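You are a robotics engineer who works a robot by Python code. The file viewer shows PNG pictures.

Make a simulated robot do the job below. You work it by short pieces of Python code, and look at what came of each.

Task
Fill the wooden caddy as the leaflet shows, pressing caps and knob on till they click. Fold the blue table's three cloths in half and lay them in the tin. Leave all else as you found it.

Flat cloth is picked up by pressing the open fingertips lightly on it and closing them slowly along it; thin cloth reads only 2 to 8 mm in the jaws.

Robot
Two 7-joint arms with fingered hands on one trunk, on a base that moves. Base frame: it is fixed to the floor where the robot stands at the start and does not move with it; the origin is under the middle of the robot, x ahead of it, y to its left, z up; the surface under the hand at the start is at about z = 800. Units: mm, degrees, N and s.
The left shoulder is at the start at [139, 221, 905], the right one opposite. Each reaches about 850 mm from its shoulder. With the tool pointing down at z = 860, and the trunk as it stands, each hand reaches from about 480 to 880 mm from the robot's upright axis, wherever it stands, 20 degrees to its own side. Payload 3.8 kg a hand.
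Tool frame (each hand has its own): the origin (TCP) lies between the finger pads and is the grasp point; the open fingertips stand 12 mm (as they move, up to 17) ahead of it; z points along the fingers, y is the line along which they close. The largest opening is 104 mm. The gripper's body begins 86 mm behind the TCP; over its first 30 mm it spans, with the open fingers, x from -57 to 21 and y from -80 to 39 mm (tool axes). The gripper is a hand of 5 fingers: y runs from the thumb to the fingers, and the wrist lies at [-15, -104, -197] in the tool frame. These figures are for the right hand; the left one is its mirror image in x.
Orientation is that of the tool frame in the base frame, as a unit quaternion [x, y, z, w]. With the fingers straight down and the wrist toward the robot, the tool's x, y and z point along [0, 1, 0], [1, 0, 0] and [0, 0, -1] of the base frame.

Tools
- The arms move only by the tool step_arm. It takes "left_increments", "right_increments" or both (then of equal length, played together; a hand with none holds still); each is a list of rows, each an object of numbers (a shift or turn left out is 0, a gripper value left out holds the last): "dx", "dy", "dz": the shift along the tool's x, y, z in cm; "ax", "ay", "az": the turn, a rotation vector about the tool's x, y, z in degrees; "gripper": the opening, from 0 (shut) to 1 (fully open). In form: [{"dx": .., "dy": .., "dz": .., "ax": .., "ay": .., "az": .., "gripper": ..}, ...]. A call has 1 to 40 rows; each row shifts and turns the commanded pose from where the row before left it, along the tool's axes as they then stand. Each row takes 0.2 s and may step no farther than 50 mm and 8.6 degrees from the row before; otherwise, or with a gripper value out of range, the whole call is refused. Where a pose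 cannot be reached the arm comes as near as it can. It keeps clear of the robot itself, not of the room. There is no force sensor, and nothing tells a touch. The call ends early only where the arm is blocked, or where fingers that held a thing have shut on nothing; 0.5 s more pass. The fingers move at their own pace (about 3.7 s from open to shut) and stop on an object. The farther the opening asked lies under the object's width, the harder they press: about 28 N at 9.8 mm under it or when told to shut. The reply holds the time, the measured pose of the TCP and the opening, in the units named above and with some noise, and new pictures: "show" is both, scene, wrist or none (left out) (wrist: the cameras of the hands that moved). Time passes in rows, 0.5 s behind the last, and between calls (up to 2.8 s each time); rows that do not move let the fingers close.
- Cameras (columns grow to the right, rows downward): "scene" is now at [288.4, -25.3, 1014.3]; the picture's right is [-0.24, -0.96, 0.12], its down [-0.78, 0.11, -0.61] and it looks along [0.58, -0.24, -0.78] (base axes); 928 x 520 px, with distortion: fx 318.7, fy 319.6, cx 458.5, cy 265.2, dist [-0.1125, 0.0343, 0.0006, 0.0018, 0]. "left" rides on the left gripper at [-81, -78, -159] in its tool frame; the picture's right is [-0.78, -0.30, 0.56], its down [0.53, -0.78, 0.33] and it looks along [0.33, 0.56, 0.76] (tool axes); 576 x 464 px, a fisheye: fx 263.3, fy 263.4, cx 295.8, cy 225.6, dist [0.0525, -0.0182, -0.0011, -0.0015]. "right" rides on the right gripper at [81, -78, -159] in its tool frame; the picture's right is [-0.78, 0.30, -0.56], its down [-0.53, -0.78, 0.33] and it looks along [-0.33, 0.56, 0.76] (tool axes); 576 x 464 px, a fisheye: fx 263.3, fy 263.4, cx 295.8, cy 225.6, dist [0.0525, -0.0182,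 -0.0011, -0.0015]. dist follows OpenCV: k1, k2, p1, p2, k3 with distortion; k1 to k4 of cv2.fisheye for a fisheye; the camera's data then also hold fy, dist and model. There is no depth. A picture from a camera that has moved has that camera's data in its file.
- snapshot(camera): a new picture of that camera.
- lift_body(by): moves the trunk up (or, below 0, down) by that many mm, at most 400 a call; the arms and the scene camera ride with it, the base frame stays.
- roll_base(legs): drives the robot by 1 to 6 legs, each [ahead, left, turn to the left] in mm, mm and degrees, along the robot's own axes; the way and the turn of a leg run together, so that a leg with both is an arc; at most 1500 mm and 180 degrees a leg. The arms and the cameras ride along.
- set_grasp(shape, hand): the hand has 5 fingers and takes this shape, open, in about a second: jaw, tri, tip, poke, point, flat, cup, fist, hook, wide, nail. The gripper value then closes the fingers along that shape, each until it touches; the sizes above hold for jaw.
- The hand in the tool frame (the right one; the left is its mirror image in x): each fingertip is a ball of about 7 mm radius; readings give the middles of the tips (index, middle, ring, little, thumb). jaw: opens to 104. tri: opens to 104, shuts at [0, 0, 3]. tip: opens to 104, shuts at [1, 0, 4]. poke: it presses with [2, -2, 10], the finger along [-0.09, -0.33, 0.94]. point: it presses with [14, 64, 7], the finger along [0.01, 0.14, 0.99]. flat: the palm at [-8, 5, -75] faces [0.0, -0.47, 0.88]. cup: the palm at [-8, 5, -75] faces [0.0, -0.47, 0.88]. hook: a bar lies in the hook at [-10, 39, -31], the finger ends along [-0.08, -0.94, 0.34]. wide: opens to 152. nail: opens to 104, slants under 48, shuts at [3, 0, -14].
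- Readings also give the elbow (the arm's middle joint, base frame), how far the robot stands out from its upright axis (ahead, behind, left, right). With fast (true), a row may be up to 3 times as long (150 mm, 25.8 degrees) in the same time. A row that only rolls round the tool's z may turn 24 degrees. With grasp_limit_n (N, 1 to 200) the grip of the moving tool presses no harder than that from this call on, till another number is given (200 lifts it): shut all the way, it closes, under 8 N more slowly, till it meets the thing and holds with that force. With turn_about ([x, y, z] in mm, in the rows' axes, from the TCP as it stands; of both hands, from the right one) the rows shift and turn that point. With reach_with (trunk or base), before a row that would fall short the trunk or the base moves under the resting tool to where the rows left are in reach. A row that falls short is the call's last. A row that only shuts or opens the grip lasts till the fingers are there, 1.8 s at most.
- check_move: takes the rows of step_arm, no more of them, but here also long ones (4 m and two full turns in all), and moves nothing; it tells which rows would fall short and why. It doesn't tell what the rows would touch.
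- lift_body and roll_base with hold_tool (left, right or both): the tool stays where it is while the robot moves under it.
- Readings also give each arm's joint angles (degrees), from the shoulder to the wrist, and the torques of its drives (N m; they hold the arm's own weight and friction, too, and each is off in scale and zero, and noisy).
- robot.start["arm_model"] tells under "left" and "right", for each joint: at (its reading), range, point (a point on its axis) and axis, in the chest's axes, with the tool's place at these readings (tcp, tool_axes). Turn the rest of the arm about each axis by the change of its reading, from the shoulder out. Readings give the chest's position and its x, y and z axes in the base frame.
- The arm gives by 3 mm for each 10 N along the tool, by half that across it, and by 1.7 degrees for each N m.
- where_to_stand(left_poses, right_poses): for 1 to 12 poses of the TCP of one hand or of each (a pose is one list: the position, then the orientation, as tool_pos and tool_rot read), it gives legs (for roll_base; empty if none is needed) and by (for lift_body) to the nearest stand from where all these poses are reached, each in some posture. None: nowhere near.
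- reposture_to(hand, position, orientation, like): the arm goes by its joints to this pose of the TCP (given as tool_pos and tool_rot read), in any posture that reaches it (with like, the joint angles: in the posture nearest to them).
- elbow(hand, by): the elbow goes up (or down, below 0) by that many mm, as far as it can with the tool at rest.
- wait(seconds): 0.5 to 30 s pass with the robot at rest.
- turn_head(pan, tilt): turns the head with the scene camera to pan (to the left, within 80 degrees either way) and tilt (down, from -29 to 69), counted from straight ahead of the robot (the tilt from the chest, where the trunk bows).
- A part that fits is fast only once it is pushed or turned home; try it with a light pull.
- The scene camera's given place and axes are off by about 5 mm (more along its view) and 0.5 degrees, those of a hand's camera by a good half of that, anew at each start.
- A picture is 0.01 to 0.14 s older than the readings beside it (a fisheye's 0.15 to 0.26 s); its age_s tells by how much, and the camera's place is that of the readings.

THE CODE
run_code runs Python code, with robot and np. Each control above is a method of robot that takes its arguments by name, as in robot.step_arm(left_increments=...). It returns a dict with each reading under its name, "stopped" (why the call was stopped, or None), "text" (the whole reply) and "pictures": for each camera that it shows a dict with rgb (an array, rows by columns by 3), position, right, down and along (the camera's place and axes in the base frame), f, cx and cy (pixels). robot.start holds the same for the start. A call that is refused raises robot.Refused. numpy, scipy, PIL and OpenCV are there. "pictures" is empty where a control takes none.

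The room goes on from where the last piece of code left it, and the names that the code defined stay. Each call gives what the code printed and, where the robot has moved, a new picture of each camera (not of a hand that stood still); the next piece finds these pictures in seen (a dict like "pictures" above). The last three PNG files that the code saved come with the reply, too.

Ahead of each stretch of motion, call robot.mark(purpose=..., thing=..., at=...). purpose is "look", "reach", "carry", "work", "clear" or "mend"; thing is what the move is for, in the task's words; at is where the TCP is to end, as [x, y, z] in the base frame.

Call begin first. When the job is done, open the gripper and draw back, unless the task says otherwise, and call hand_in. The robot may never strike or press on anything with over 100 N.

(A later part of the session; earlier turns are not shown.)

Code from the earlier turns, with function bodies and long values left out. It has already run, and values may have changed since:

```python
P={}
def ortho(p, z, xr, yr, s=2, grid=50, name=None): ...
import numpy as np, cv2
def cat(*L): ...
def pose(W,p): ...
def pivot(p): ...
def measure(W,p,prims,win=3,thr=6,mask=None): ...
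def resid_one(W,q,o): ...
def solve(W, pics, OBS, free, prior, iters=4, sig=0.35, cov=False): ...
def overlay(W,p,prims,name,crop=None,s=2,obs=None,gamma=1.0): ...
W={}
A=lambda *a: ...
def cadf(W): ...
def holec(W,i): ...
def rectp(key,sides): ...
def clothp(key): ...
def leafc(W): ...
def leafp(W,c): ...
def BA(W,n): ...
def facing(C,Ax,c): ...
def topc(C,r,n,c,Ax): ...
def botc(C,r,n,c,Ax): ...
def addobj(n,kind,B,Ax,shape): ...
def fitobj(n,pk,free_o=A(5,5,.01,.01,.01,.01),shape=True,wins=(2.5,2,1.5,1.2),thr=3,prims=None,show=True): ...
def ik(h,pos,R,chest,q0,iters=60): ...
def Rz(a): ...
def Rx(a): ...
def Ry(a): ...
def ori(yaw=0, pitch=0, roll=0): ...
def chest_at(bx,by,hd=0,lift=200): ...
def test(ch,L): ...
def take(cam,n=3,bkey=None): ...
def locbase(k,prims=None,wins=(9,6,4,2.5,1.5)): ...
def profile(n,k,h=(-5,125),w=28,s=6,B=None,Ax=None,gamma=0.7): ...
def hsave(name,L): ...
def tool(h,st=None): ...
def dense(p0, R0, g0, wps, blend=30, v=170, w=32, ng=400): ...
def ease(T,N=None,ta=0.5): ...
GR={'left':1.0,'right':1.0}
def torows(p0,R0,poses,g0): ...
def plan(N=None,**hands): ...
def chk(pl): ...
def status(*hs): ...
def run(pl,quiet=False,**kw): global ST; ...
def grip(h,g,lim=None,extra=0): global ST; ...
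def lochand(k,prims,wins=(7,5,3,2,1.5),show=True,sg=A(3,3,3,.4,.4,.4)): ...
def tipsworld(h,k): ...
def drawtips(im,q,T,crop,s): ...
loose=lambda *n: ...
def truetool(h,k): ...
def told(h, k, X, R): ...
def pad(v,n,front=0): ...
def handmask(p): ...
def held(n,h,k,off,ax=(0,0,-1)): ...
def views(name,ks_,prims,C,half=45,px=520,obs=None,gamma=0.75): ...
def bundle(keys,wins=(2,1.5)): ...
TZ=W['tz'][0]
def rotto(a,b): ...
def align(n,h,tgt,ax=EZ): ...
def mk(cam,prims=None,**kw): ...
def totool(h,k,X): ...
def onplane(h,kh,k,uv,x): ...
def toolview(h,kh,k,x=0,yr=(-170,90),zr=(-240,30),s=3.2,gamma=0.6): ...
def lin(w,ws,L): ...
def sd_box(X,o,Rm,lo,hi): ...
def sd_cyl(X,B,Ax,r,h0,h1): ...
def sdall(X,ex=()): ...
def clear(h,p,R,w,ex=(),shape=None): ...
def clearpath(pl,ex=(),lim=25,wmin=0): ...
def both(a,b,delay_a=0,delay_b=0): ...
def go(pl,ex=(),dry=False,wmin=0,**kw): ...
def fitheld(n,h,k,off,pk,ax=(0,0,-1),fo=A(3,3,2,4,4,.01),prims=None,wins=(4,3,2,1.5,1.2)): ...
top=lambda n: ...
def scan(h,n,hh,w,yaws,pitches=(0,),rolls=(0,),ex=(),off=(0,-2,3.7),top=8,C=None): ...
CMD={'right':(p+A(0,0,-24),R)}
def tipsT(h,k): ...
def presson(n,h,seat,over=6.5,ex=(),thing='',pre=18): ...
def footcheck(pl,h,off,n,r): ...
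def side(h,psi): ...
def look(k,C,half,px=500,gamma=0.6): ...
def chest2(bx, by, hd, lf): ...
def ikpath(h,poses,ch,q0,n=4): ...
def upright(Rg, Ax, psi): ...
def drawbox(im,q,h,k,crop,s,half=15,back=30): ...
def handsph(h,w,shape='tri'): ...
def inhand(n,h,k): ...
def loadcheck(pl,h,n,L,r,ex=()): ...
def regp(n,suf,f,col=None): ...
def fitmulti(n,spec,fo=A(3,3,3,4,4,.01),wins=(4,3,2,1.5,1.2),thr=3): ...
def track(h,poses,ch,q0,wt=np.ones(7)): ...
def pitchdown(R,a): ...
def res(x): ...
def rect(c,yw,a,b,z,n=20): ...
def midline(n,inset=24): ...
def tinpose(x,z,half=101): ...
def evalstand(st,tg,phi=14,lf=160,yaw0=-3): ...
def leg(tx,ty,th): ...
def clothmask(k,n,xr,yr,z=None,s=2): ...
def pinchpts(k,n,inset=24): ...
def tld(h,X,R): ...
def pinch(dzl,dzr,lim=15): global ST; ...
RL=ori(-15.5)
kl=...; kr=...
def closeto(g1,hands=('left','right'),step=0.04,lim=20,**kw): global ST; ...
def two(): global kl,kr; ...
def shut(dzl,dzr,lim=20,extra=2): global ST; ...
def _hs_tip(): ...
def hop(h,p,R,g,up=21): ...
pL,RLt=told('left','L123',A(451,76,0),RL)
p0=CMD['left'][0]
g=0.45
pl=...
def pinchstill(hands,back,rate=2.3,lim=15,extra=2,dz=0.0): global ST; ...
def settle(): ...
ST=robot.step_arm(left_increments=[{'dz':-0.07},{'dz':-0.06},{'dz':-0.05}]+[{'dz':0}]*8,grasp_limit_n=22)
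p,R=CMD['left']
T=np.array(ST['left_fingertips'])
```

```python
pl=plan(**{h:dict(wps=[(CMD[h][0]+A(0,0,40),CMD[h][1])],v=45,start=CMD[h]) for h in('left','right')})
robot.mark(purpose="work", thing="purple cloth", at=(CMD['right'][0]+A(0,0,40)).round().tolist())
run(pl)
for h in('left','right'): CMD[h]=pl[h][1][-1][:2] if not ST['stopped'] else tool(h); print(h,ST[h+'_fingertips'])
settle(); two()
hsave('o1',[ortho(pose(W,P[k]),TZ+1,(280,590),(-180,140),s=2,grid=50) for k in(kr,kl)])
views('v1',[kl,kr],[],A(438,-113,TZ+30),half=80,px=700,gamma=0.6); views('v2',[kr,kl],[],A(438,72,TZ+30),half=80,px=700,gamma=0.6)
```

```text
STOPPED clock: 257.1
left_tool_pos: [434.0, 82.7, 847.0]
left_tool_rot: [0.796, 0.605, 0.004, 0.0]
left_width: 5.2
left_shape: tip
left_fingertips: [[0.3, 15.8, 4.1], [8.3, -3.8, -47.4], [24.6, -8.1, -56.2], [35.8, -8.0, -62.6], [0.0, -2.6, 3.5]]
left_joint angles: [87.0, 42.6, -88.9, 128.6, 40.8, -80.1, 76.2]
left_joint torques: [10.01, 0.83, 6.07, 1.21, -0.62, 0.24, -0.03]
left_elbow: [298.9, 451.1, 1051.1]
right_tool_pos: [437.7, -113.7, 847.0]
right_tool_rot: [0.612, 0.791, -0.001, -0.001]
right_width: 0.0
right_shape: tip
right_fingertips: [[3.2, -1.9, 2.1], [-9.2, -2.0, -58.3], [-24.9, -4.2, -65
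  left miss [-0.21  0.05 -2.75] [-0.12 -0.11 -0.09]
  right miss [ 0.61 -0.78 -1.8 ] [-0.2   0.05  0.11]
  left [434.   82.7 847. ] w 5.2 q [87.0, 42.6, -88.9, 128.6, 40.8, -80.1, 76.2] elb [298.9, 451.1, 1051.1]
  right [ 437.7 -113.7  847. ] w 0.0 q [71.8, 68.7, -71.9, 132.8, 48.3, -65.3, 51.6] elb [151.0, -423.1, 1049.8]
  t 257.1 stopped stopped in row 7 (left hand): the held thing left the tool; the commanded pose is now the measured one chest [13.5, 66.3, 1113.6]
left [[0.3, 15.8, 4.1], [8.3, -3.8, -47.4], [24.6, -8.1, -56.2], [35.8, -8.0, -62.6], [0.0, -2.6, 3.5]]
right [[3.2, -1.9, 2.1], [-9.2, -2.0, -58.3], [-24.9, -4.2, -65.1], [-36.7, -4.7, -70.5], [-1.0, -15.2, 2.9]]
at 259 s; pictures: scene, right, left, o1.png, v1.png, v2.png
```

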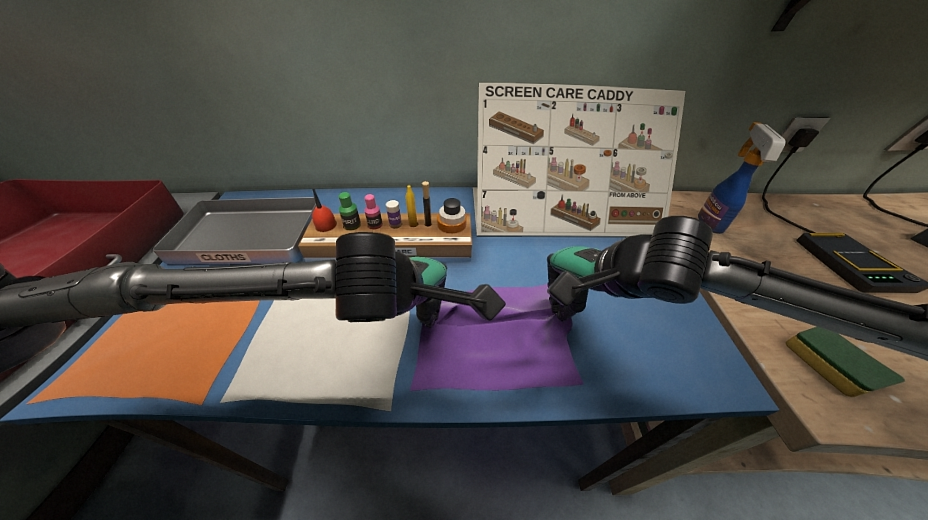

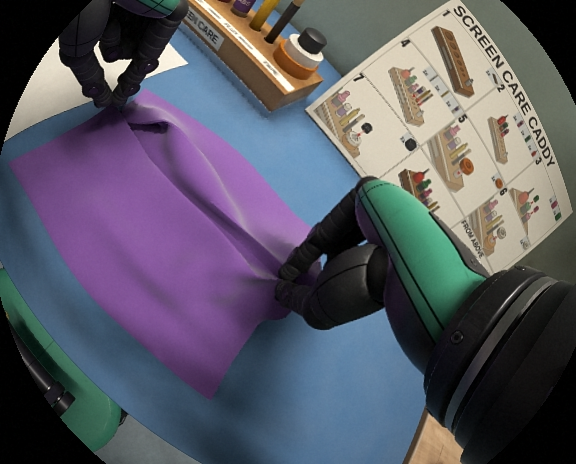

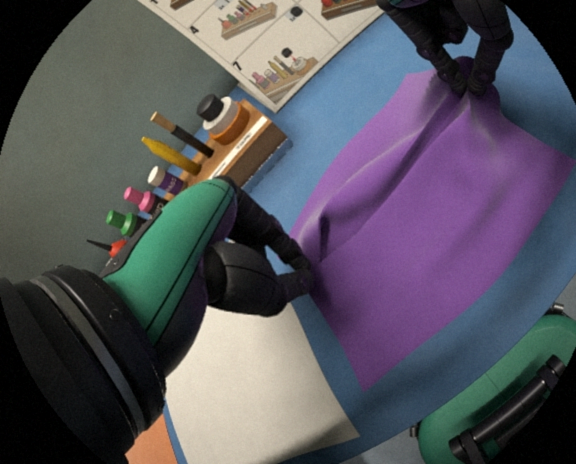

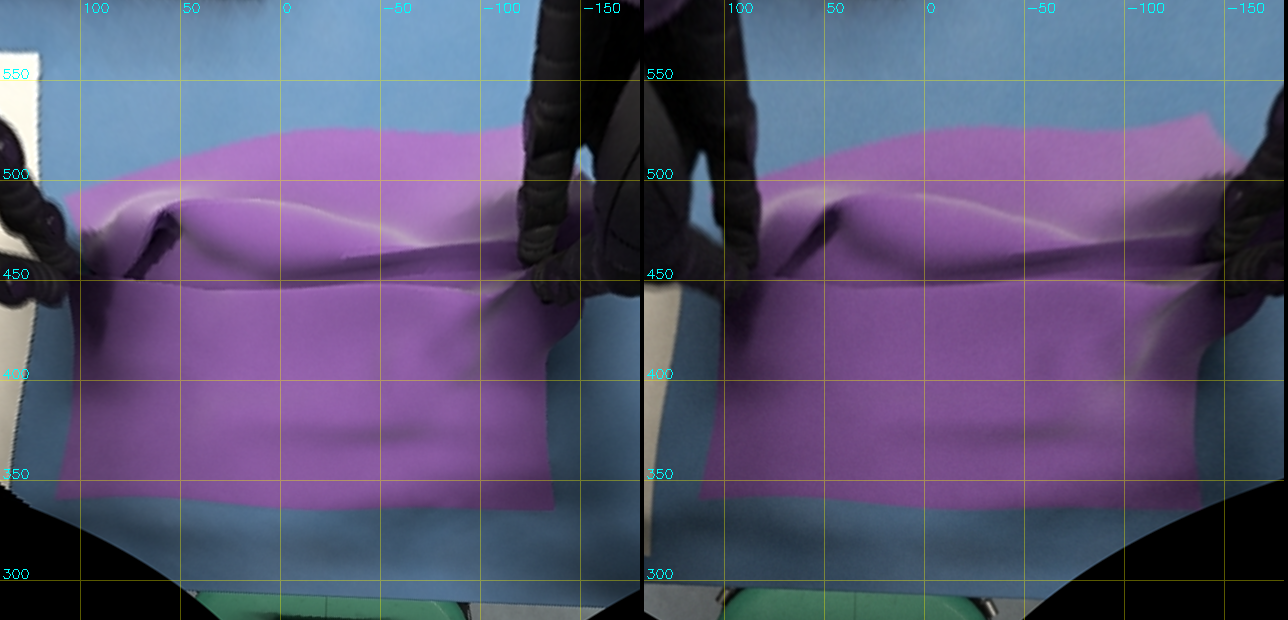

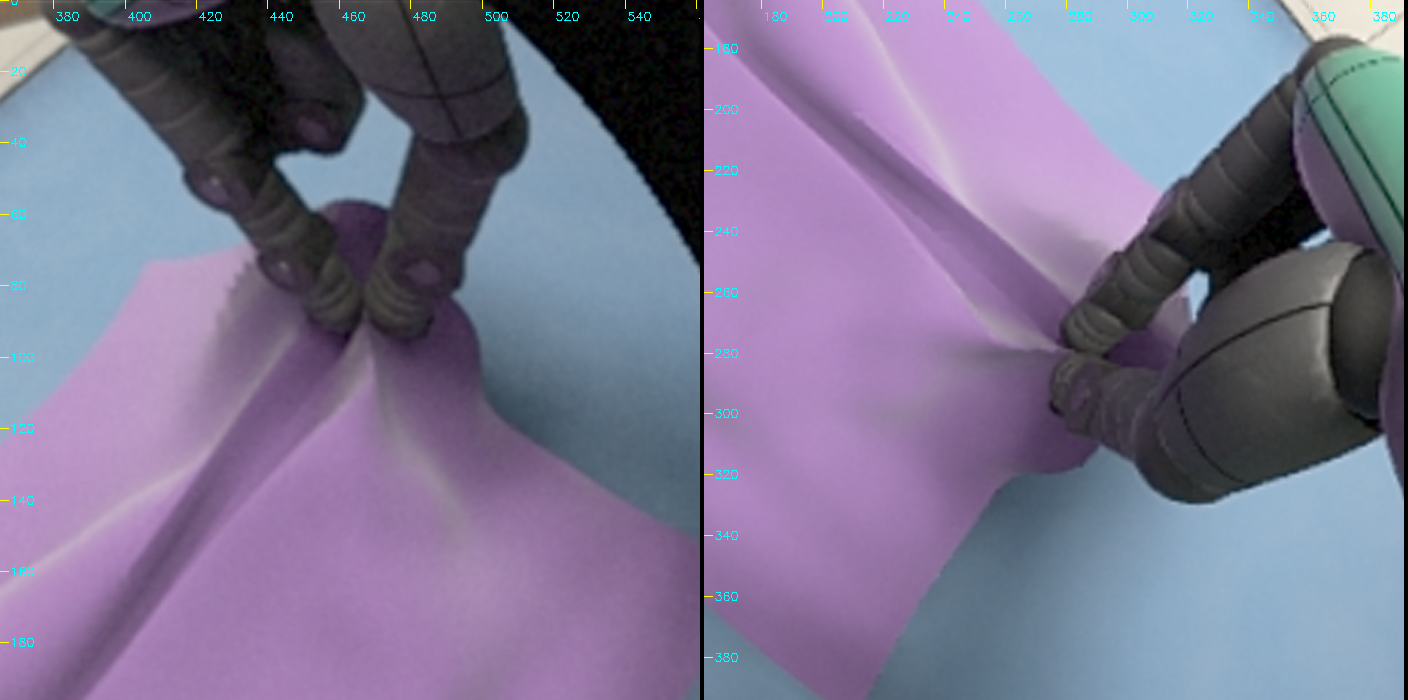

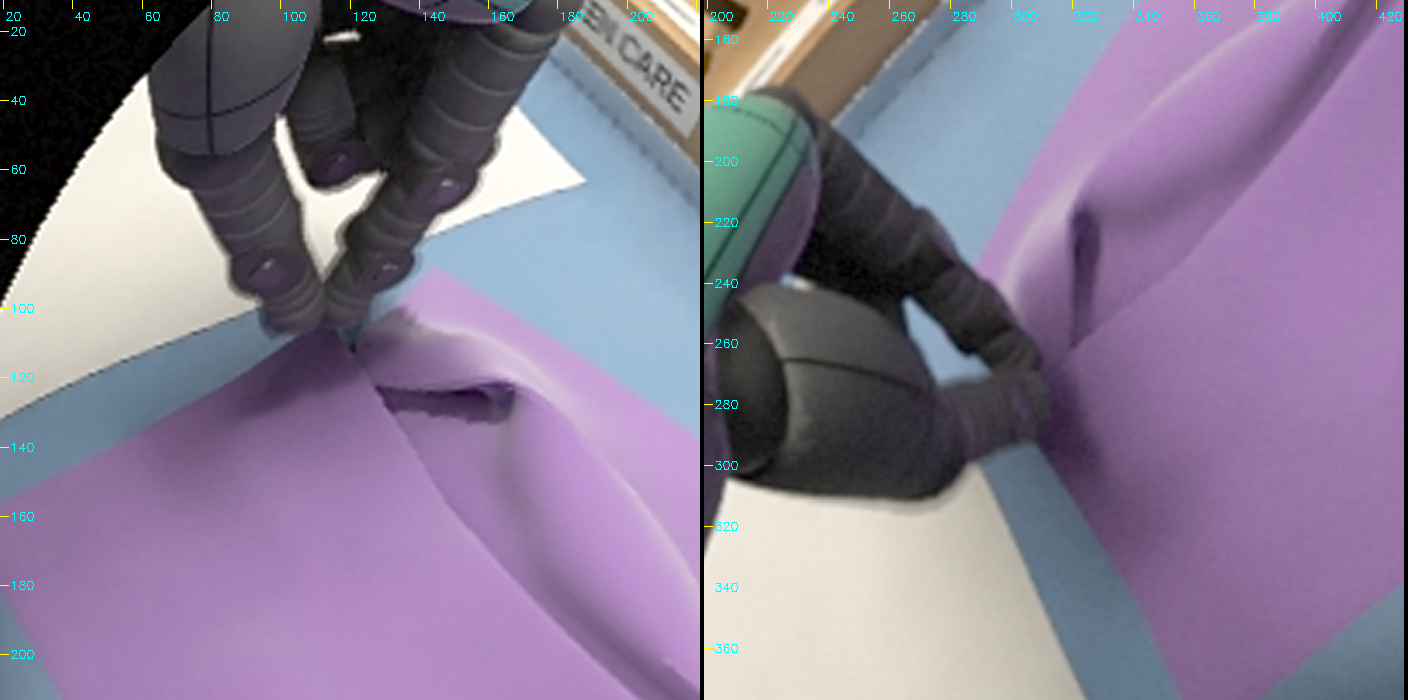

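```python
Rd=ori(-15.5,-10); IDX=A(0,43,3.8)
def tcp_for_index(X,R): return A(*X)-R@IDX
Xi=A(483,92,TZ+36)
pL,Rt=told('left','L123',tcp_for_index(Xi,Rd),Rd)
pl=plan(left=dict(wps=[(pL,Rt,0.7)],v=60,start=CMD['left']))
robot.mark(purpose="mend", thing="purple cloth", at=pL.round().tolist())
print(clear('left',tcp_for_index(A(560,90,TZ+8),Rd),Rd,72))
if go(pl):
    CMD['left']=(pL,Rt); print(ST['left_fingertips'])
    settle(); two()
    hsave('o1',[ortho(pose(W,P[k]),TZ+1,(400,560),(-20,140),s=4,grid=20) for k in(kr,kl)])
    views('v2',[kr,kl],[],A(470,80,TZ+10),half=70,px=800,gamma=0.6)
```

```text
{'table': (1.1, 'middle'), 'caddy': (10.6, 'middle'), 'leaflet': (130.8, 'index'), 'wall': (297.7, 'middle'), 'tin': (214.3, 'little'), 'bench': (466.3, 'cam'), 'toolbox': (543.9, 'wrist'), 'blower': (159.6, 'palm'), 'green': (115.1, 'palm'), 'pink': (86.4, 'palm'), 'swabs': (69.7, 'palm'), 'orange': (58.3, 'index'), 'white': (64.3, 'middle'), 'knob': (77.0, 'index'), 'pcap': (91.4, 'palm'), 'gcap': (122.6, 'palm'), 'post': (75.2, 'index'), 'flux': (69.2, 'middle'), 'brush': (66.7, 'middle')}
  left 15 rows; near: {}
  hand-hand (68, 3)
  left miss [ 0.59 -0.92 -0.  ] [ 0.29 -0.35 -0.04]
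  left [445.4 103.7 848.8] w 76.6 q [88.5, 43.1, -85.6, 121.6, 54.9, -80.7, 66.8] elb [298.9, 452.9, 1058.9]
  t 262.6 stopped None chest [13.6, 66.2, 1113.5]
[[-0.4, 42.8, 5.4], [8.3, -3.8, -47.4], [24.6, -8.1, -56.2], [36.8, -8.3, -62.4], [-0.4, -43.7, 2.9]]
at 263 s; pictures: scene, left, o1.png, v2.png
```

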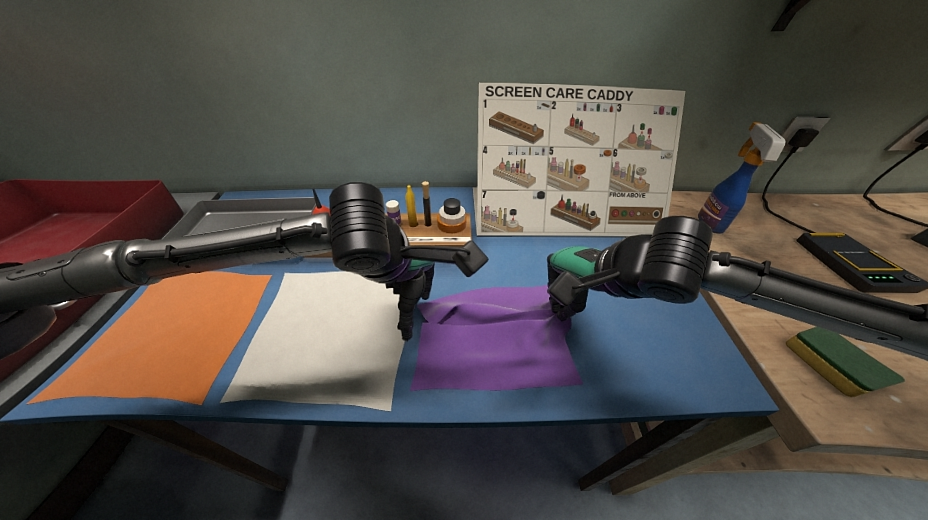

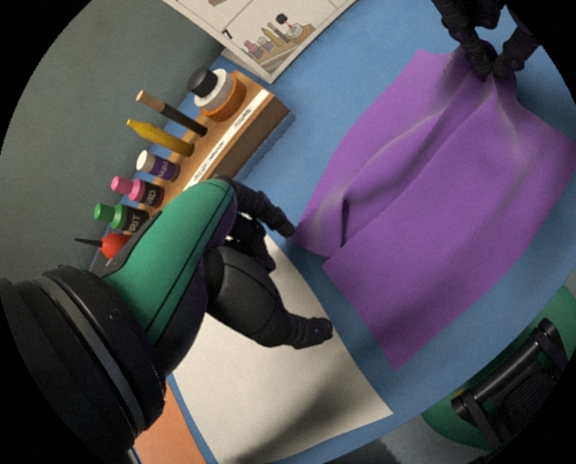

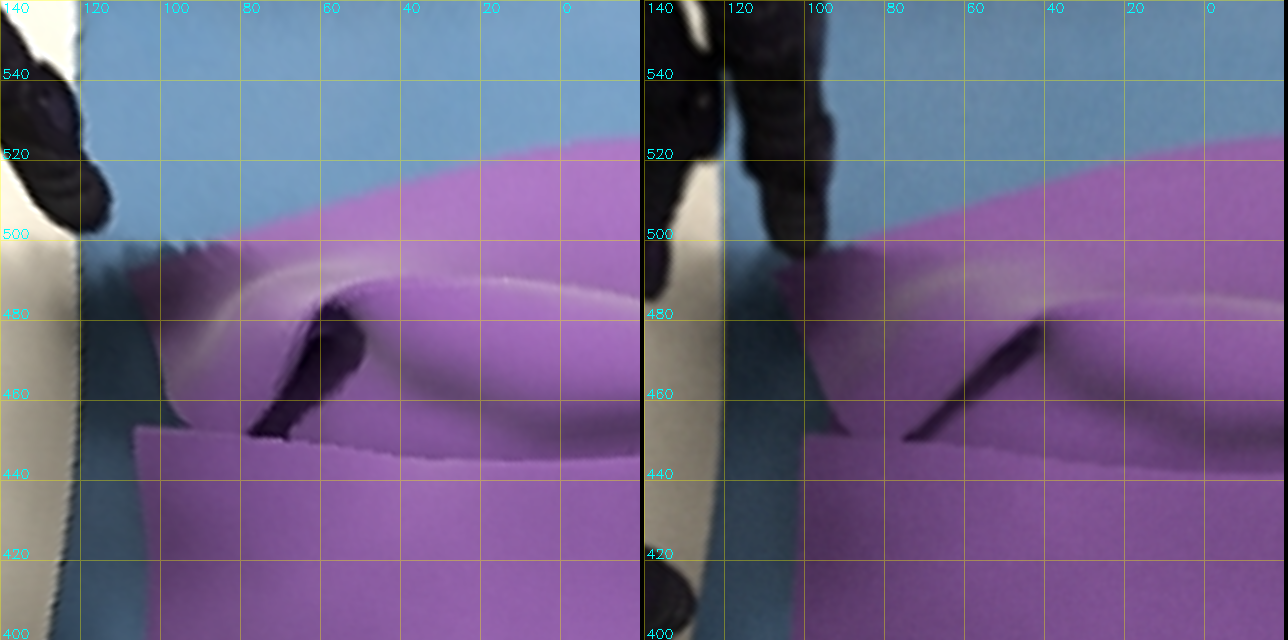

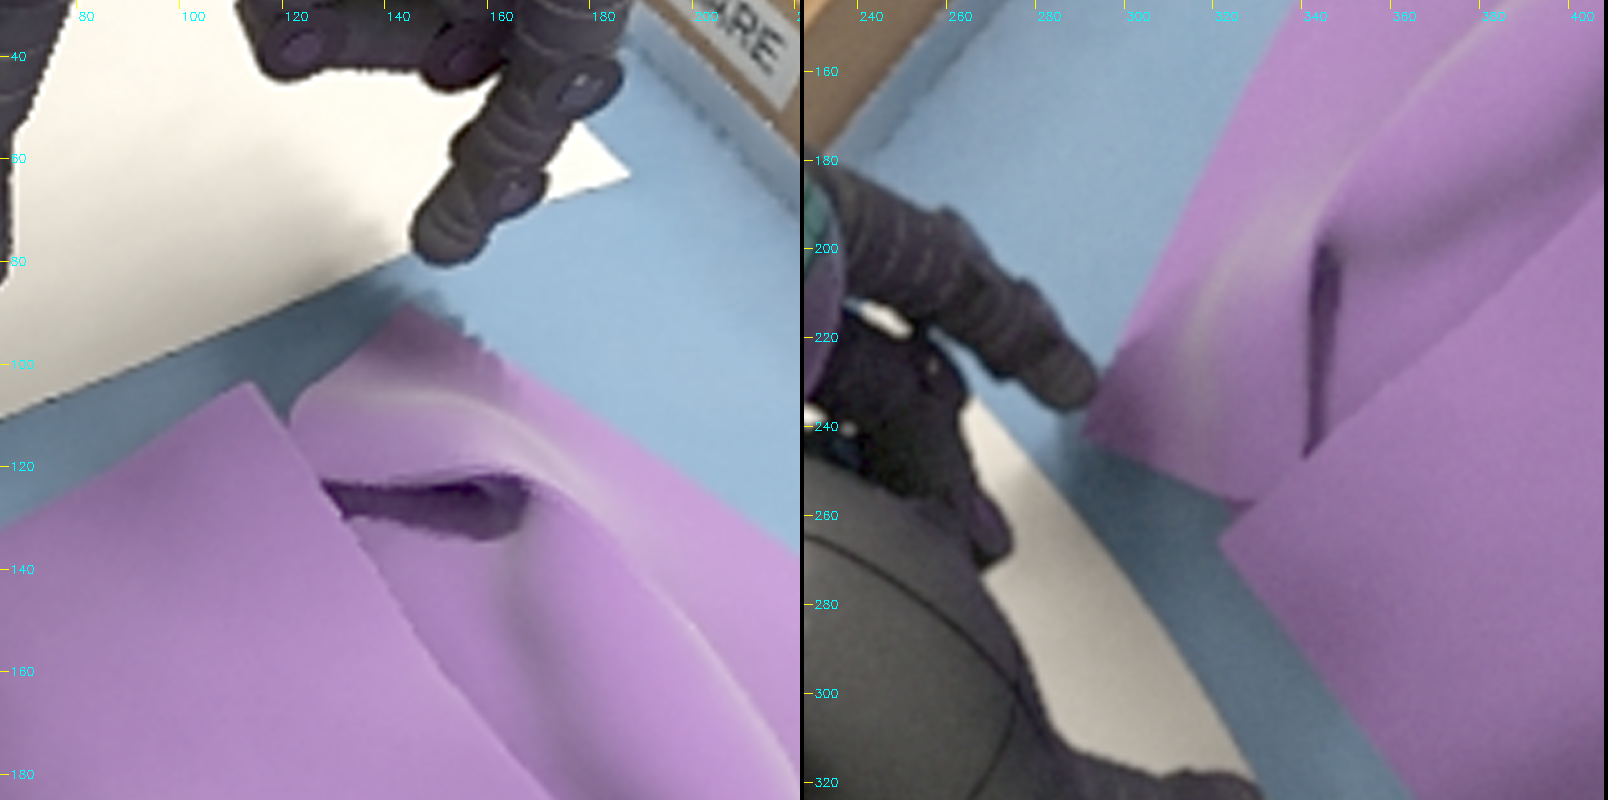

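```python
IDX=A(0,43,4.3)
def tl(X): return told('left','L123',tcp_for_index(X,Rd),Rd)[0]+A(0,0.6,0)
a0=tl(A(485,92,TZ+4.6)); a1=tl(A(558,88,TZ+4.6))
robot.mark(purpose="mend", thing="purple cloth", at=a1.round().tolist())
pl=plan(left=dict(wps=[(a0+A(0,0,10),Rt),(a0,Rt)],blend=3,v=[50,20],start=CMD['left']))
go(pl,ex=('table',)); CMD['left']=(a0,Rt); print(ST['left_fingertips'])
pl=plan(left=dict(wps=[(a1,Rt)],v=40,start=CMD['left']))
go(pl,ex=('table',)); CMD['left']=(a1,Rt); print(ST['left_fingertips'])
settle(); two()
hsave('o1',[ortho(pose(W,P[k]),TZ+1,(280,600),(-180,140),s=2,grid=50) for k in(kr,kl)])
```

```text
left 8 rows; near: {}
  hand-hand (83, 2)
  left miss [ 0.  -0.4  0.4] [ 0.31 -0.18 -0.13]
  left [446.9 104.8 818.3] w 72.8 q [85.4, 42.9, -87.5, 120.1, 50.9, -77.9, 67.0] elb [296.2, 452.1, 1045.1]
  t 264.6 stopped None chest [13.5, 66.3, 1113.6]
[[0.1, 44.0, 4.7], [8.3, -3.8, -47.4], [24.6, -8.1, -56.2], [36.8, -8.3, -62.4], [-0.4, -43.7, 2.9]]
  left 12 rows; near: {'caddy': (10.6, 'middle', 11)}
  hand-hand (85, 0)
  left miss [-0.5 -0.6  0.9] [ 0.33 -0.02 -0.13]
  left [519.4 100.6 818.8] w 75.6 q [86.7, 37.0, -86.2, 103.8, 55.1, -73.2, 57.2] elb [312.9, 427.1, 1047.9]
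  t 267.5 stopped None chest [13.1, 66.2, 1114.3]
[[-0.1, 44.9, 4.2], [8.3, -3.8, -47.4], [24.6, -8.1, -56.2], [36.8, -8.3, -62.4], [-0.2, -44.6, 3.0]]
at 268 s; pictures: scene, left, o1.png
```

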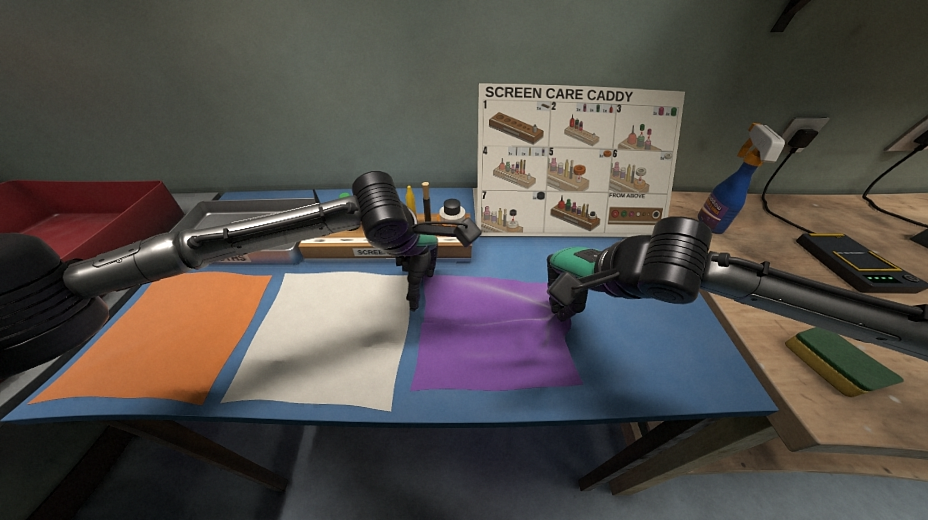

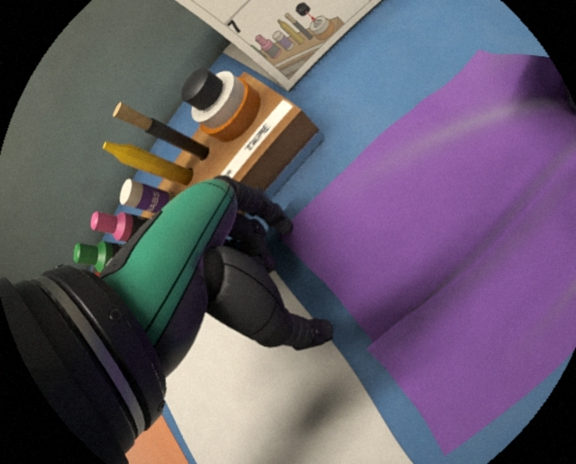

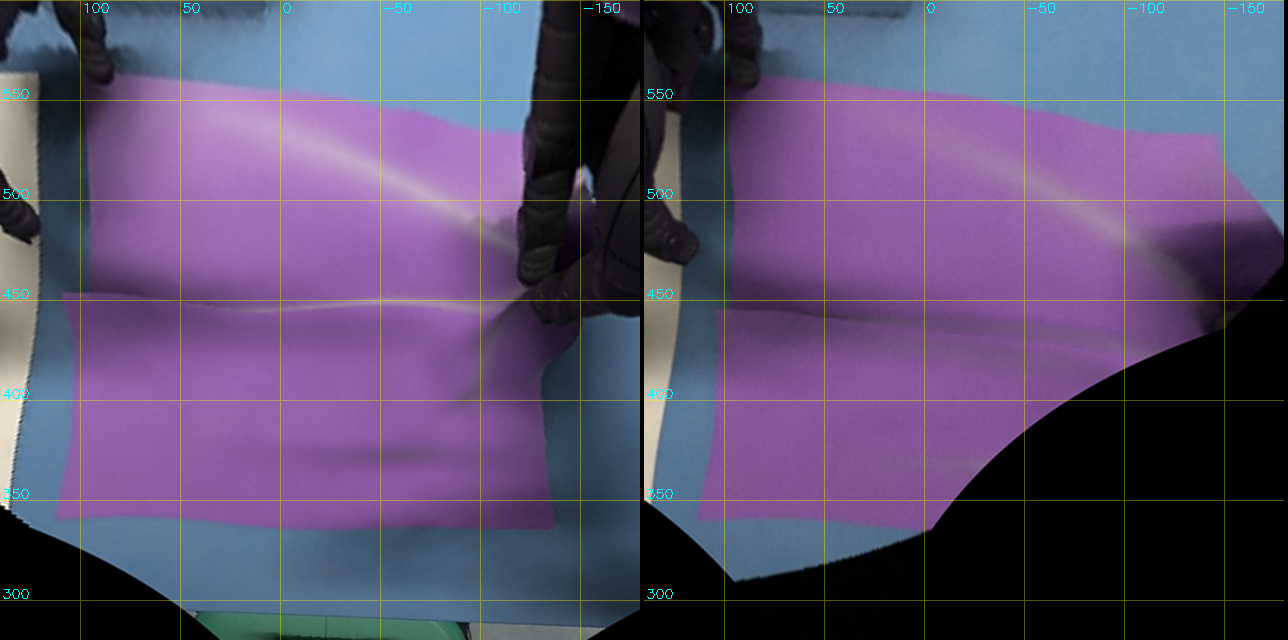

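```python
RLp=ori(-15.5,-1.0); g=0.45
pL,RLt=told('left','L123',A(453.5,73.5,0),RLp); pL[2]=810.3
p0=CMD['left'][0]
pl=plan(left=dict(wps=[(p0+A(-3,0,22),None,None),(pL+A(10,0,34),RLt,g),(pL+A(0,0,22),RLt,g),(pL+A(0,0,6),RLt,g),(pL,RLt,g)],blend=8,v=[60,90,60,40,15],start=CMD['left']))
robot.mark(purpose="mend", thing="purple cloth", at=pL.round().tolist())
if go(pl,ex=('table',)):
    CMD['left']=(pL,RLt); print(ST['left_fingertips'])
    settle(); two()
    hsave('o1',[ortho(pose(W,P[k]),TZ+1,(300,580),(-180,140),s=2,grid=50) for k in(kr,kl)])
    views('v2',[kr,kl],[],A(452,78,TZ+10),half=70,px=800,gamma=0.6)
```

```text
left 14 rows; near: {'caddy': (11.2, 'middle', 0)}
  hand-hand (83, 7)
  left miss [ 0.82 -0.59  1.2 ] [ 0.05 -0.31  0.07]
  left [455.9  74.5 811.5] w 46.5 q [84.2, 39.4, -91.0, 121.1, 37.8, -75.9, 74.8] elb [303.1, 437.1, 1037.0]
  t 270.7 stopped None chest [12.9, 66.2, 1114.2]
[[-0.1, 30.0, 3.5], [8.3, -3.8, -47.4], [24.6, -8.1, -56.2], [36.8, -8.3, -62.4], [0.1, -30.6, 3.2]]
at 271 s; pictures: scene, left, o1.png, v2.png
```

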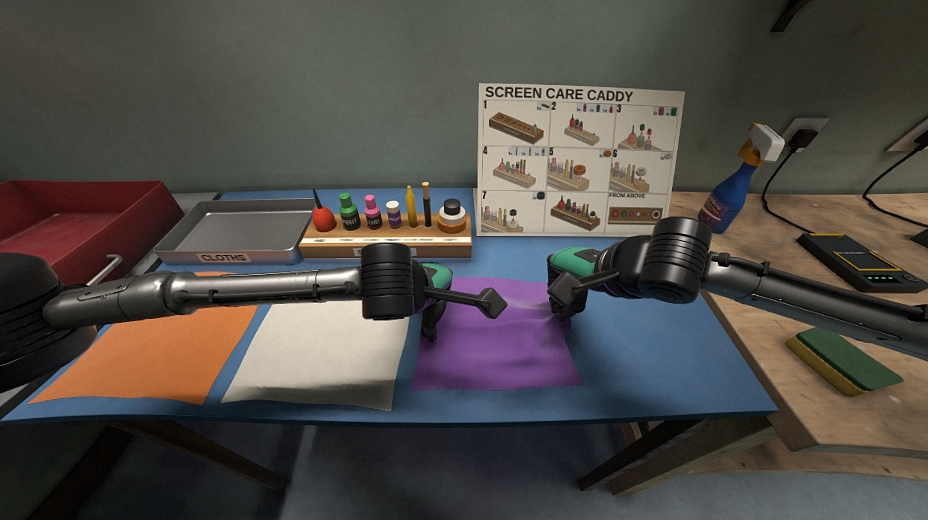

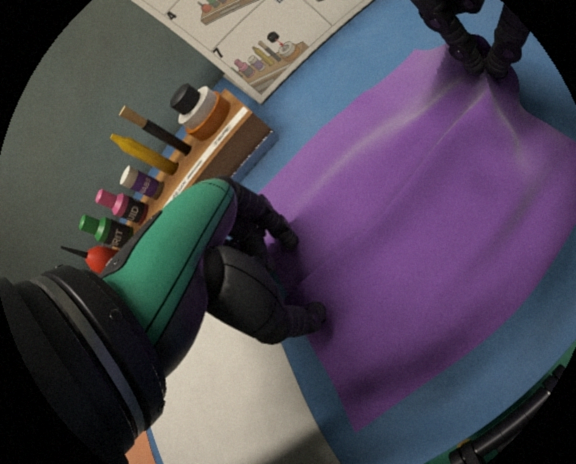

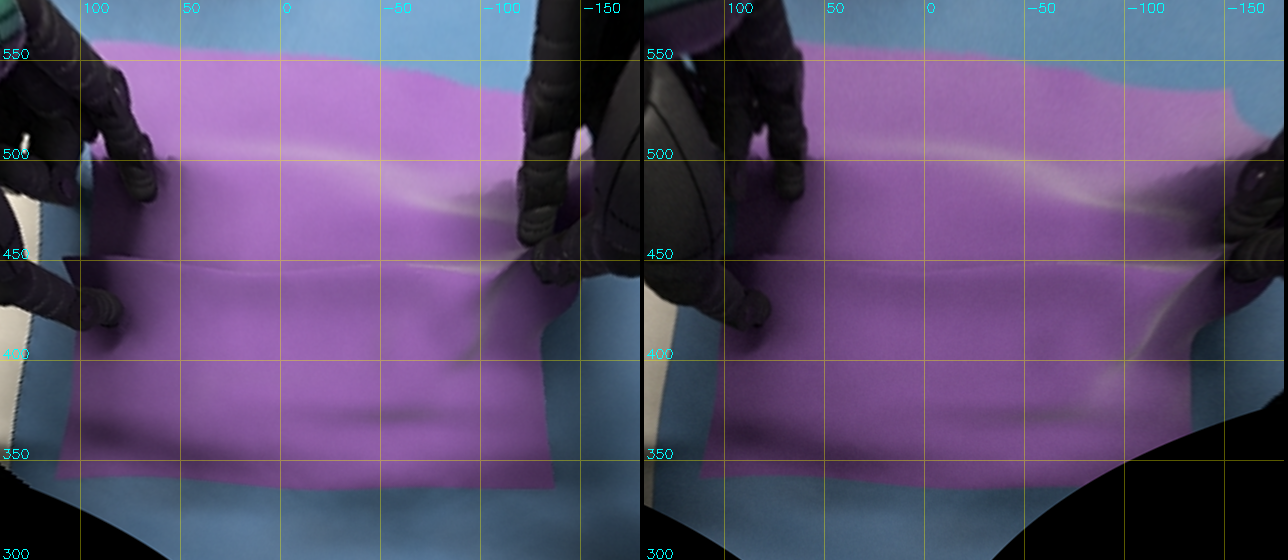

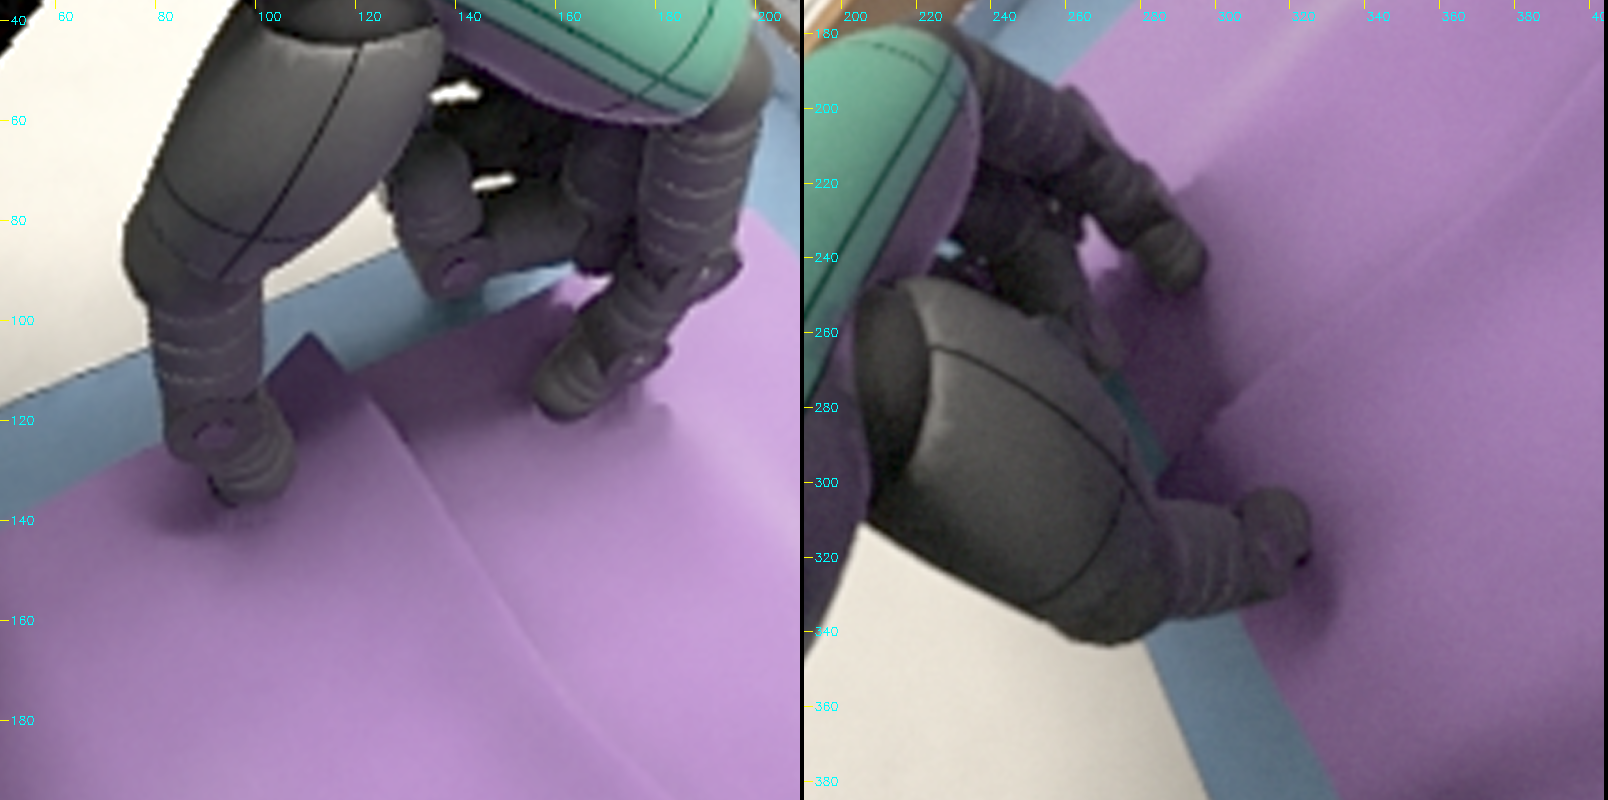

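```python
def gather(hands,g1=0.12,step=0.04,frac=1.0,dzr=0.05,final=True,lim=15,extra=3):
    # close slowly; the hand draws back so that the thumb stays (frac=1)
    global ST
    g0=GR[hands[0]]; n=int(round((g0-g1)/step)); dg=(g0-g1)/n; b=dg*103/2*frac
    rows=[{'dy':-b/10,'dz':b*dzr/10+1e-4,'gripper':round(g0-dg*(i+1),4)} for i in range(n)]; B=b*n
    if final:
        b2=g1*103/2*frac*0.6; rows+=[{'dy':-b2/20,'dz':b2*dzr/20+1e-4,'gripper':0.0},{'dy':-b2/20,'dz':b2*dzr/20}]+[{'dz':0}]*extra; B+=b2
    ST=robot.step_arm(**{h+'_increments':rows for h in hands},grasp_limit_n=lim)
    for h in hands:
        GR[h]=0.0 if final else g1; p,R=CMD[h]; CMD[h]=(p-R[:,1]*B+R[:,2]*B*dzr,R); T=np.array(ST[h+'_fingertips'])
        print(h,ST[h+'_width'],'miss',tool(h)[0]-CMD[h][0],T[0],T[4],'gap',np.linalg.norm(T[0]-T[4]).round(1))
    if ST['stopped']:
        for h in('left','right'): CMD[h]=tool(h)
    print(ST['stopped'],ST['clock'])
robot.mark(purpose="work", thing="purple cloth", at=(CMD['left'][0]-CMD['left'][1][:,1]*21).round().tolist())
gather(['left'],g1=0.17,final=False,dzr=0.035)
settle(); two()
hsave('o1',[ortho(pose(W,P[k]),TZ+1,(300,580),(-180,140),s=2,grid=50) for k in(kr,kl)])
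views('v2',[kr,kl],[],A(438,78,TZ+10),half=70,px=800,gamma=0.6)
```

```text
left 16.4 miss [-0.88 -0.34  1.09] [-1.3 14.4  3.6] [  0.1 -16.1   3.2] gap 30.5
None 272.5
at 273 s; pictures: scene, left, o1.png, v2.png
```

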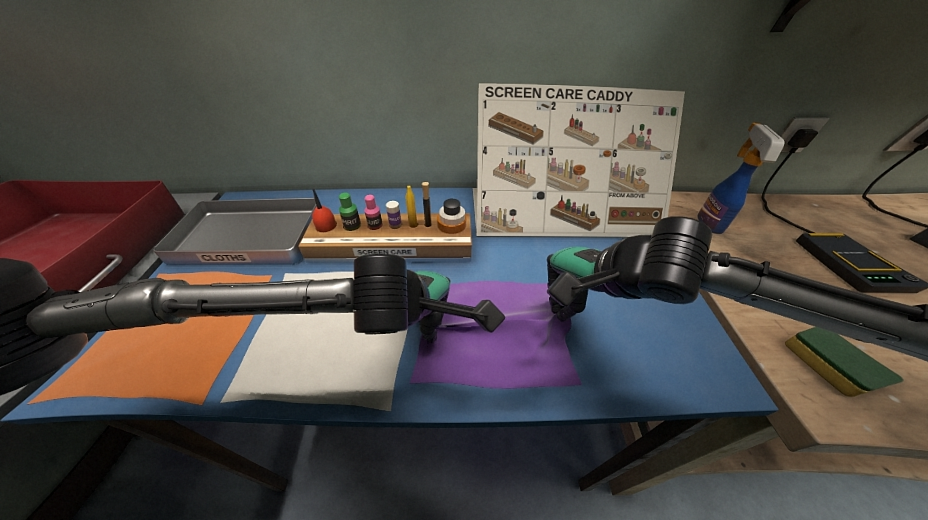

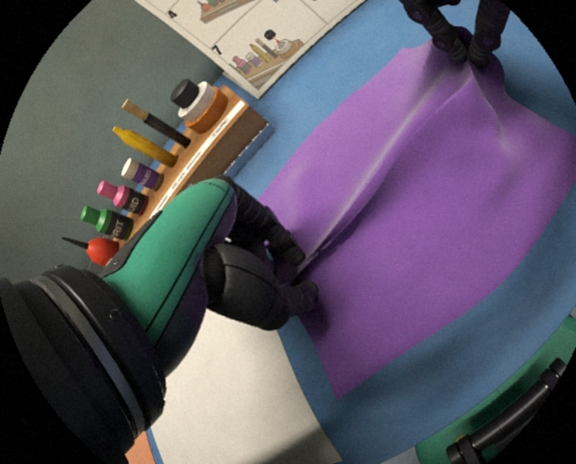

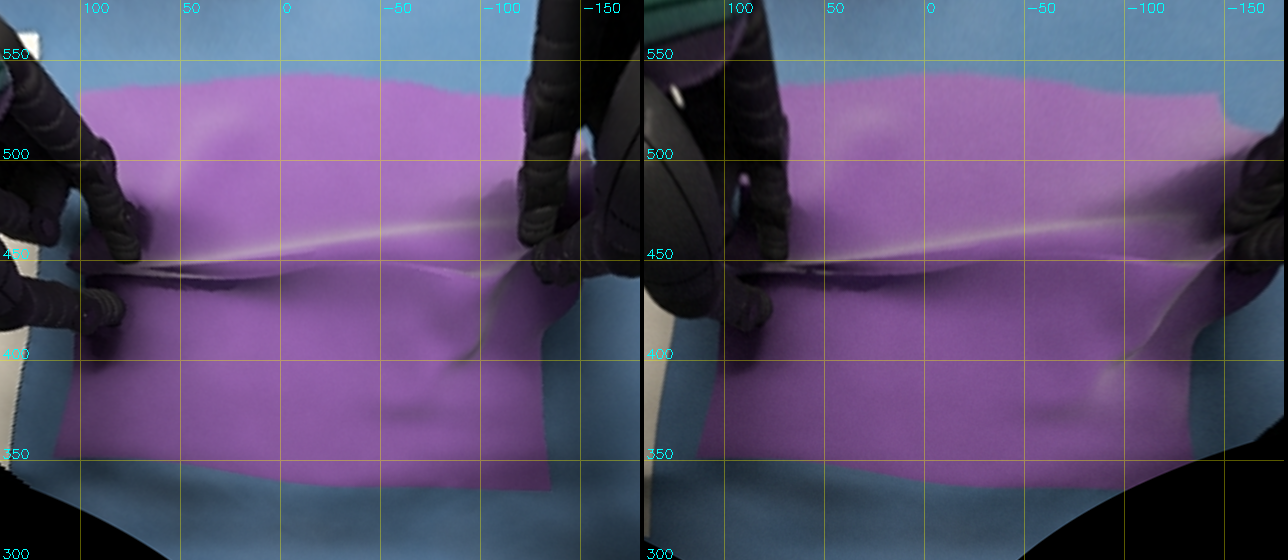

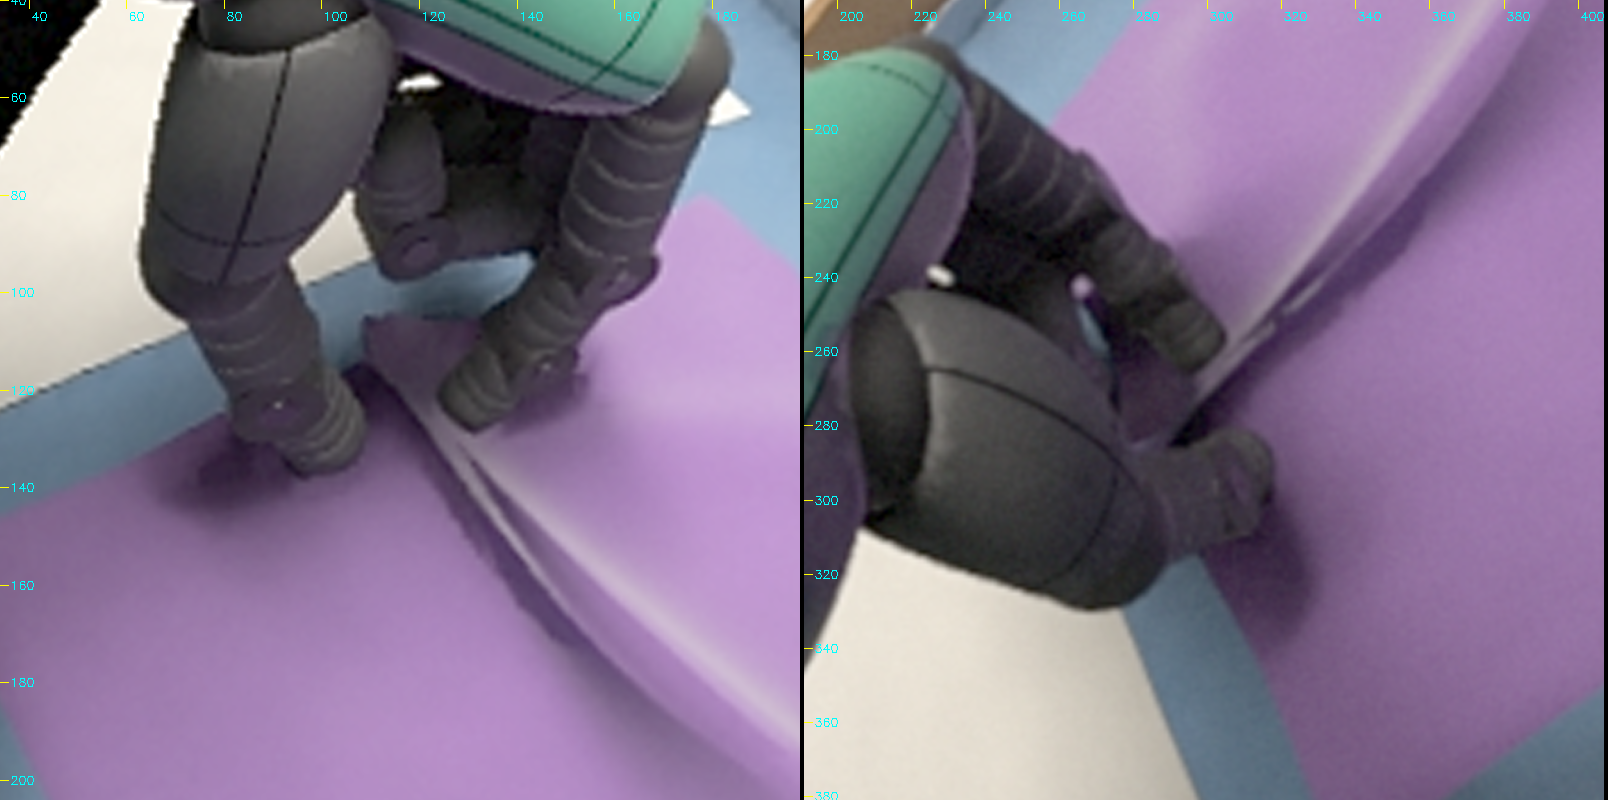

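```python
rows=[{'dy':-0.1,'dz':0.005,'gripper':0.12},{'dy':-0.1,'dz':0.005,'gripper':0.0}]+[{'dz':0}]*5
ST=robot.step_arm(left_increments=rows,grasp_limit_n=12); GR['left']=0.0
p,R=CMD['left']; CMD['left']=(p-R[:,1]*2+R[:,2]*.1,R); T=np.array(ST['left_fingertips'])
print(ST['left_width'],tool('left')[0]-CMD['left'][0],T[0],T[4],np.linalg.norm(T[0]-T[4]),ST['stopped'])
if ST['stopped']:
    for h in('left','right'): CMD[h]=tool(h)
settle(); two()
hsave('o1',[ortho(pose(W,P[k]),TZ+1,(300,580),(-180,140),s=2,grid=50) for k in(kr,kl)])
views('v2',[kr,kl],[],A(438,78,TZ+10),half=70,px=800,gamma=0.6)
```

```text
10.5 [1.25 0.33 1.26] [0.  7.7 3.2] [ 0.2 -5.9  1.2] 13.74772708486752 None
at 275 s; pictures: scene, left, o1.png, v2.png
```

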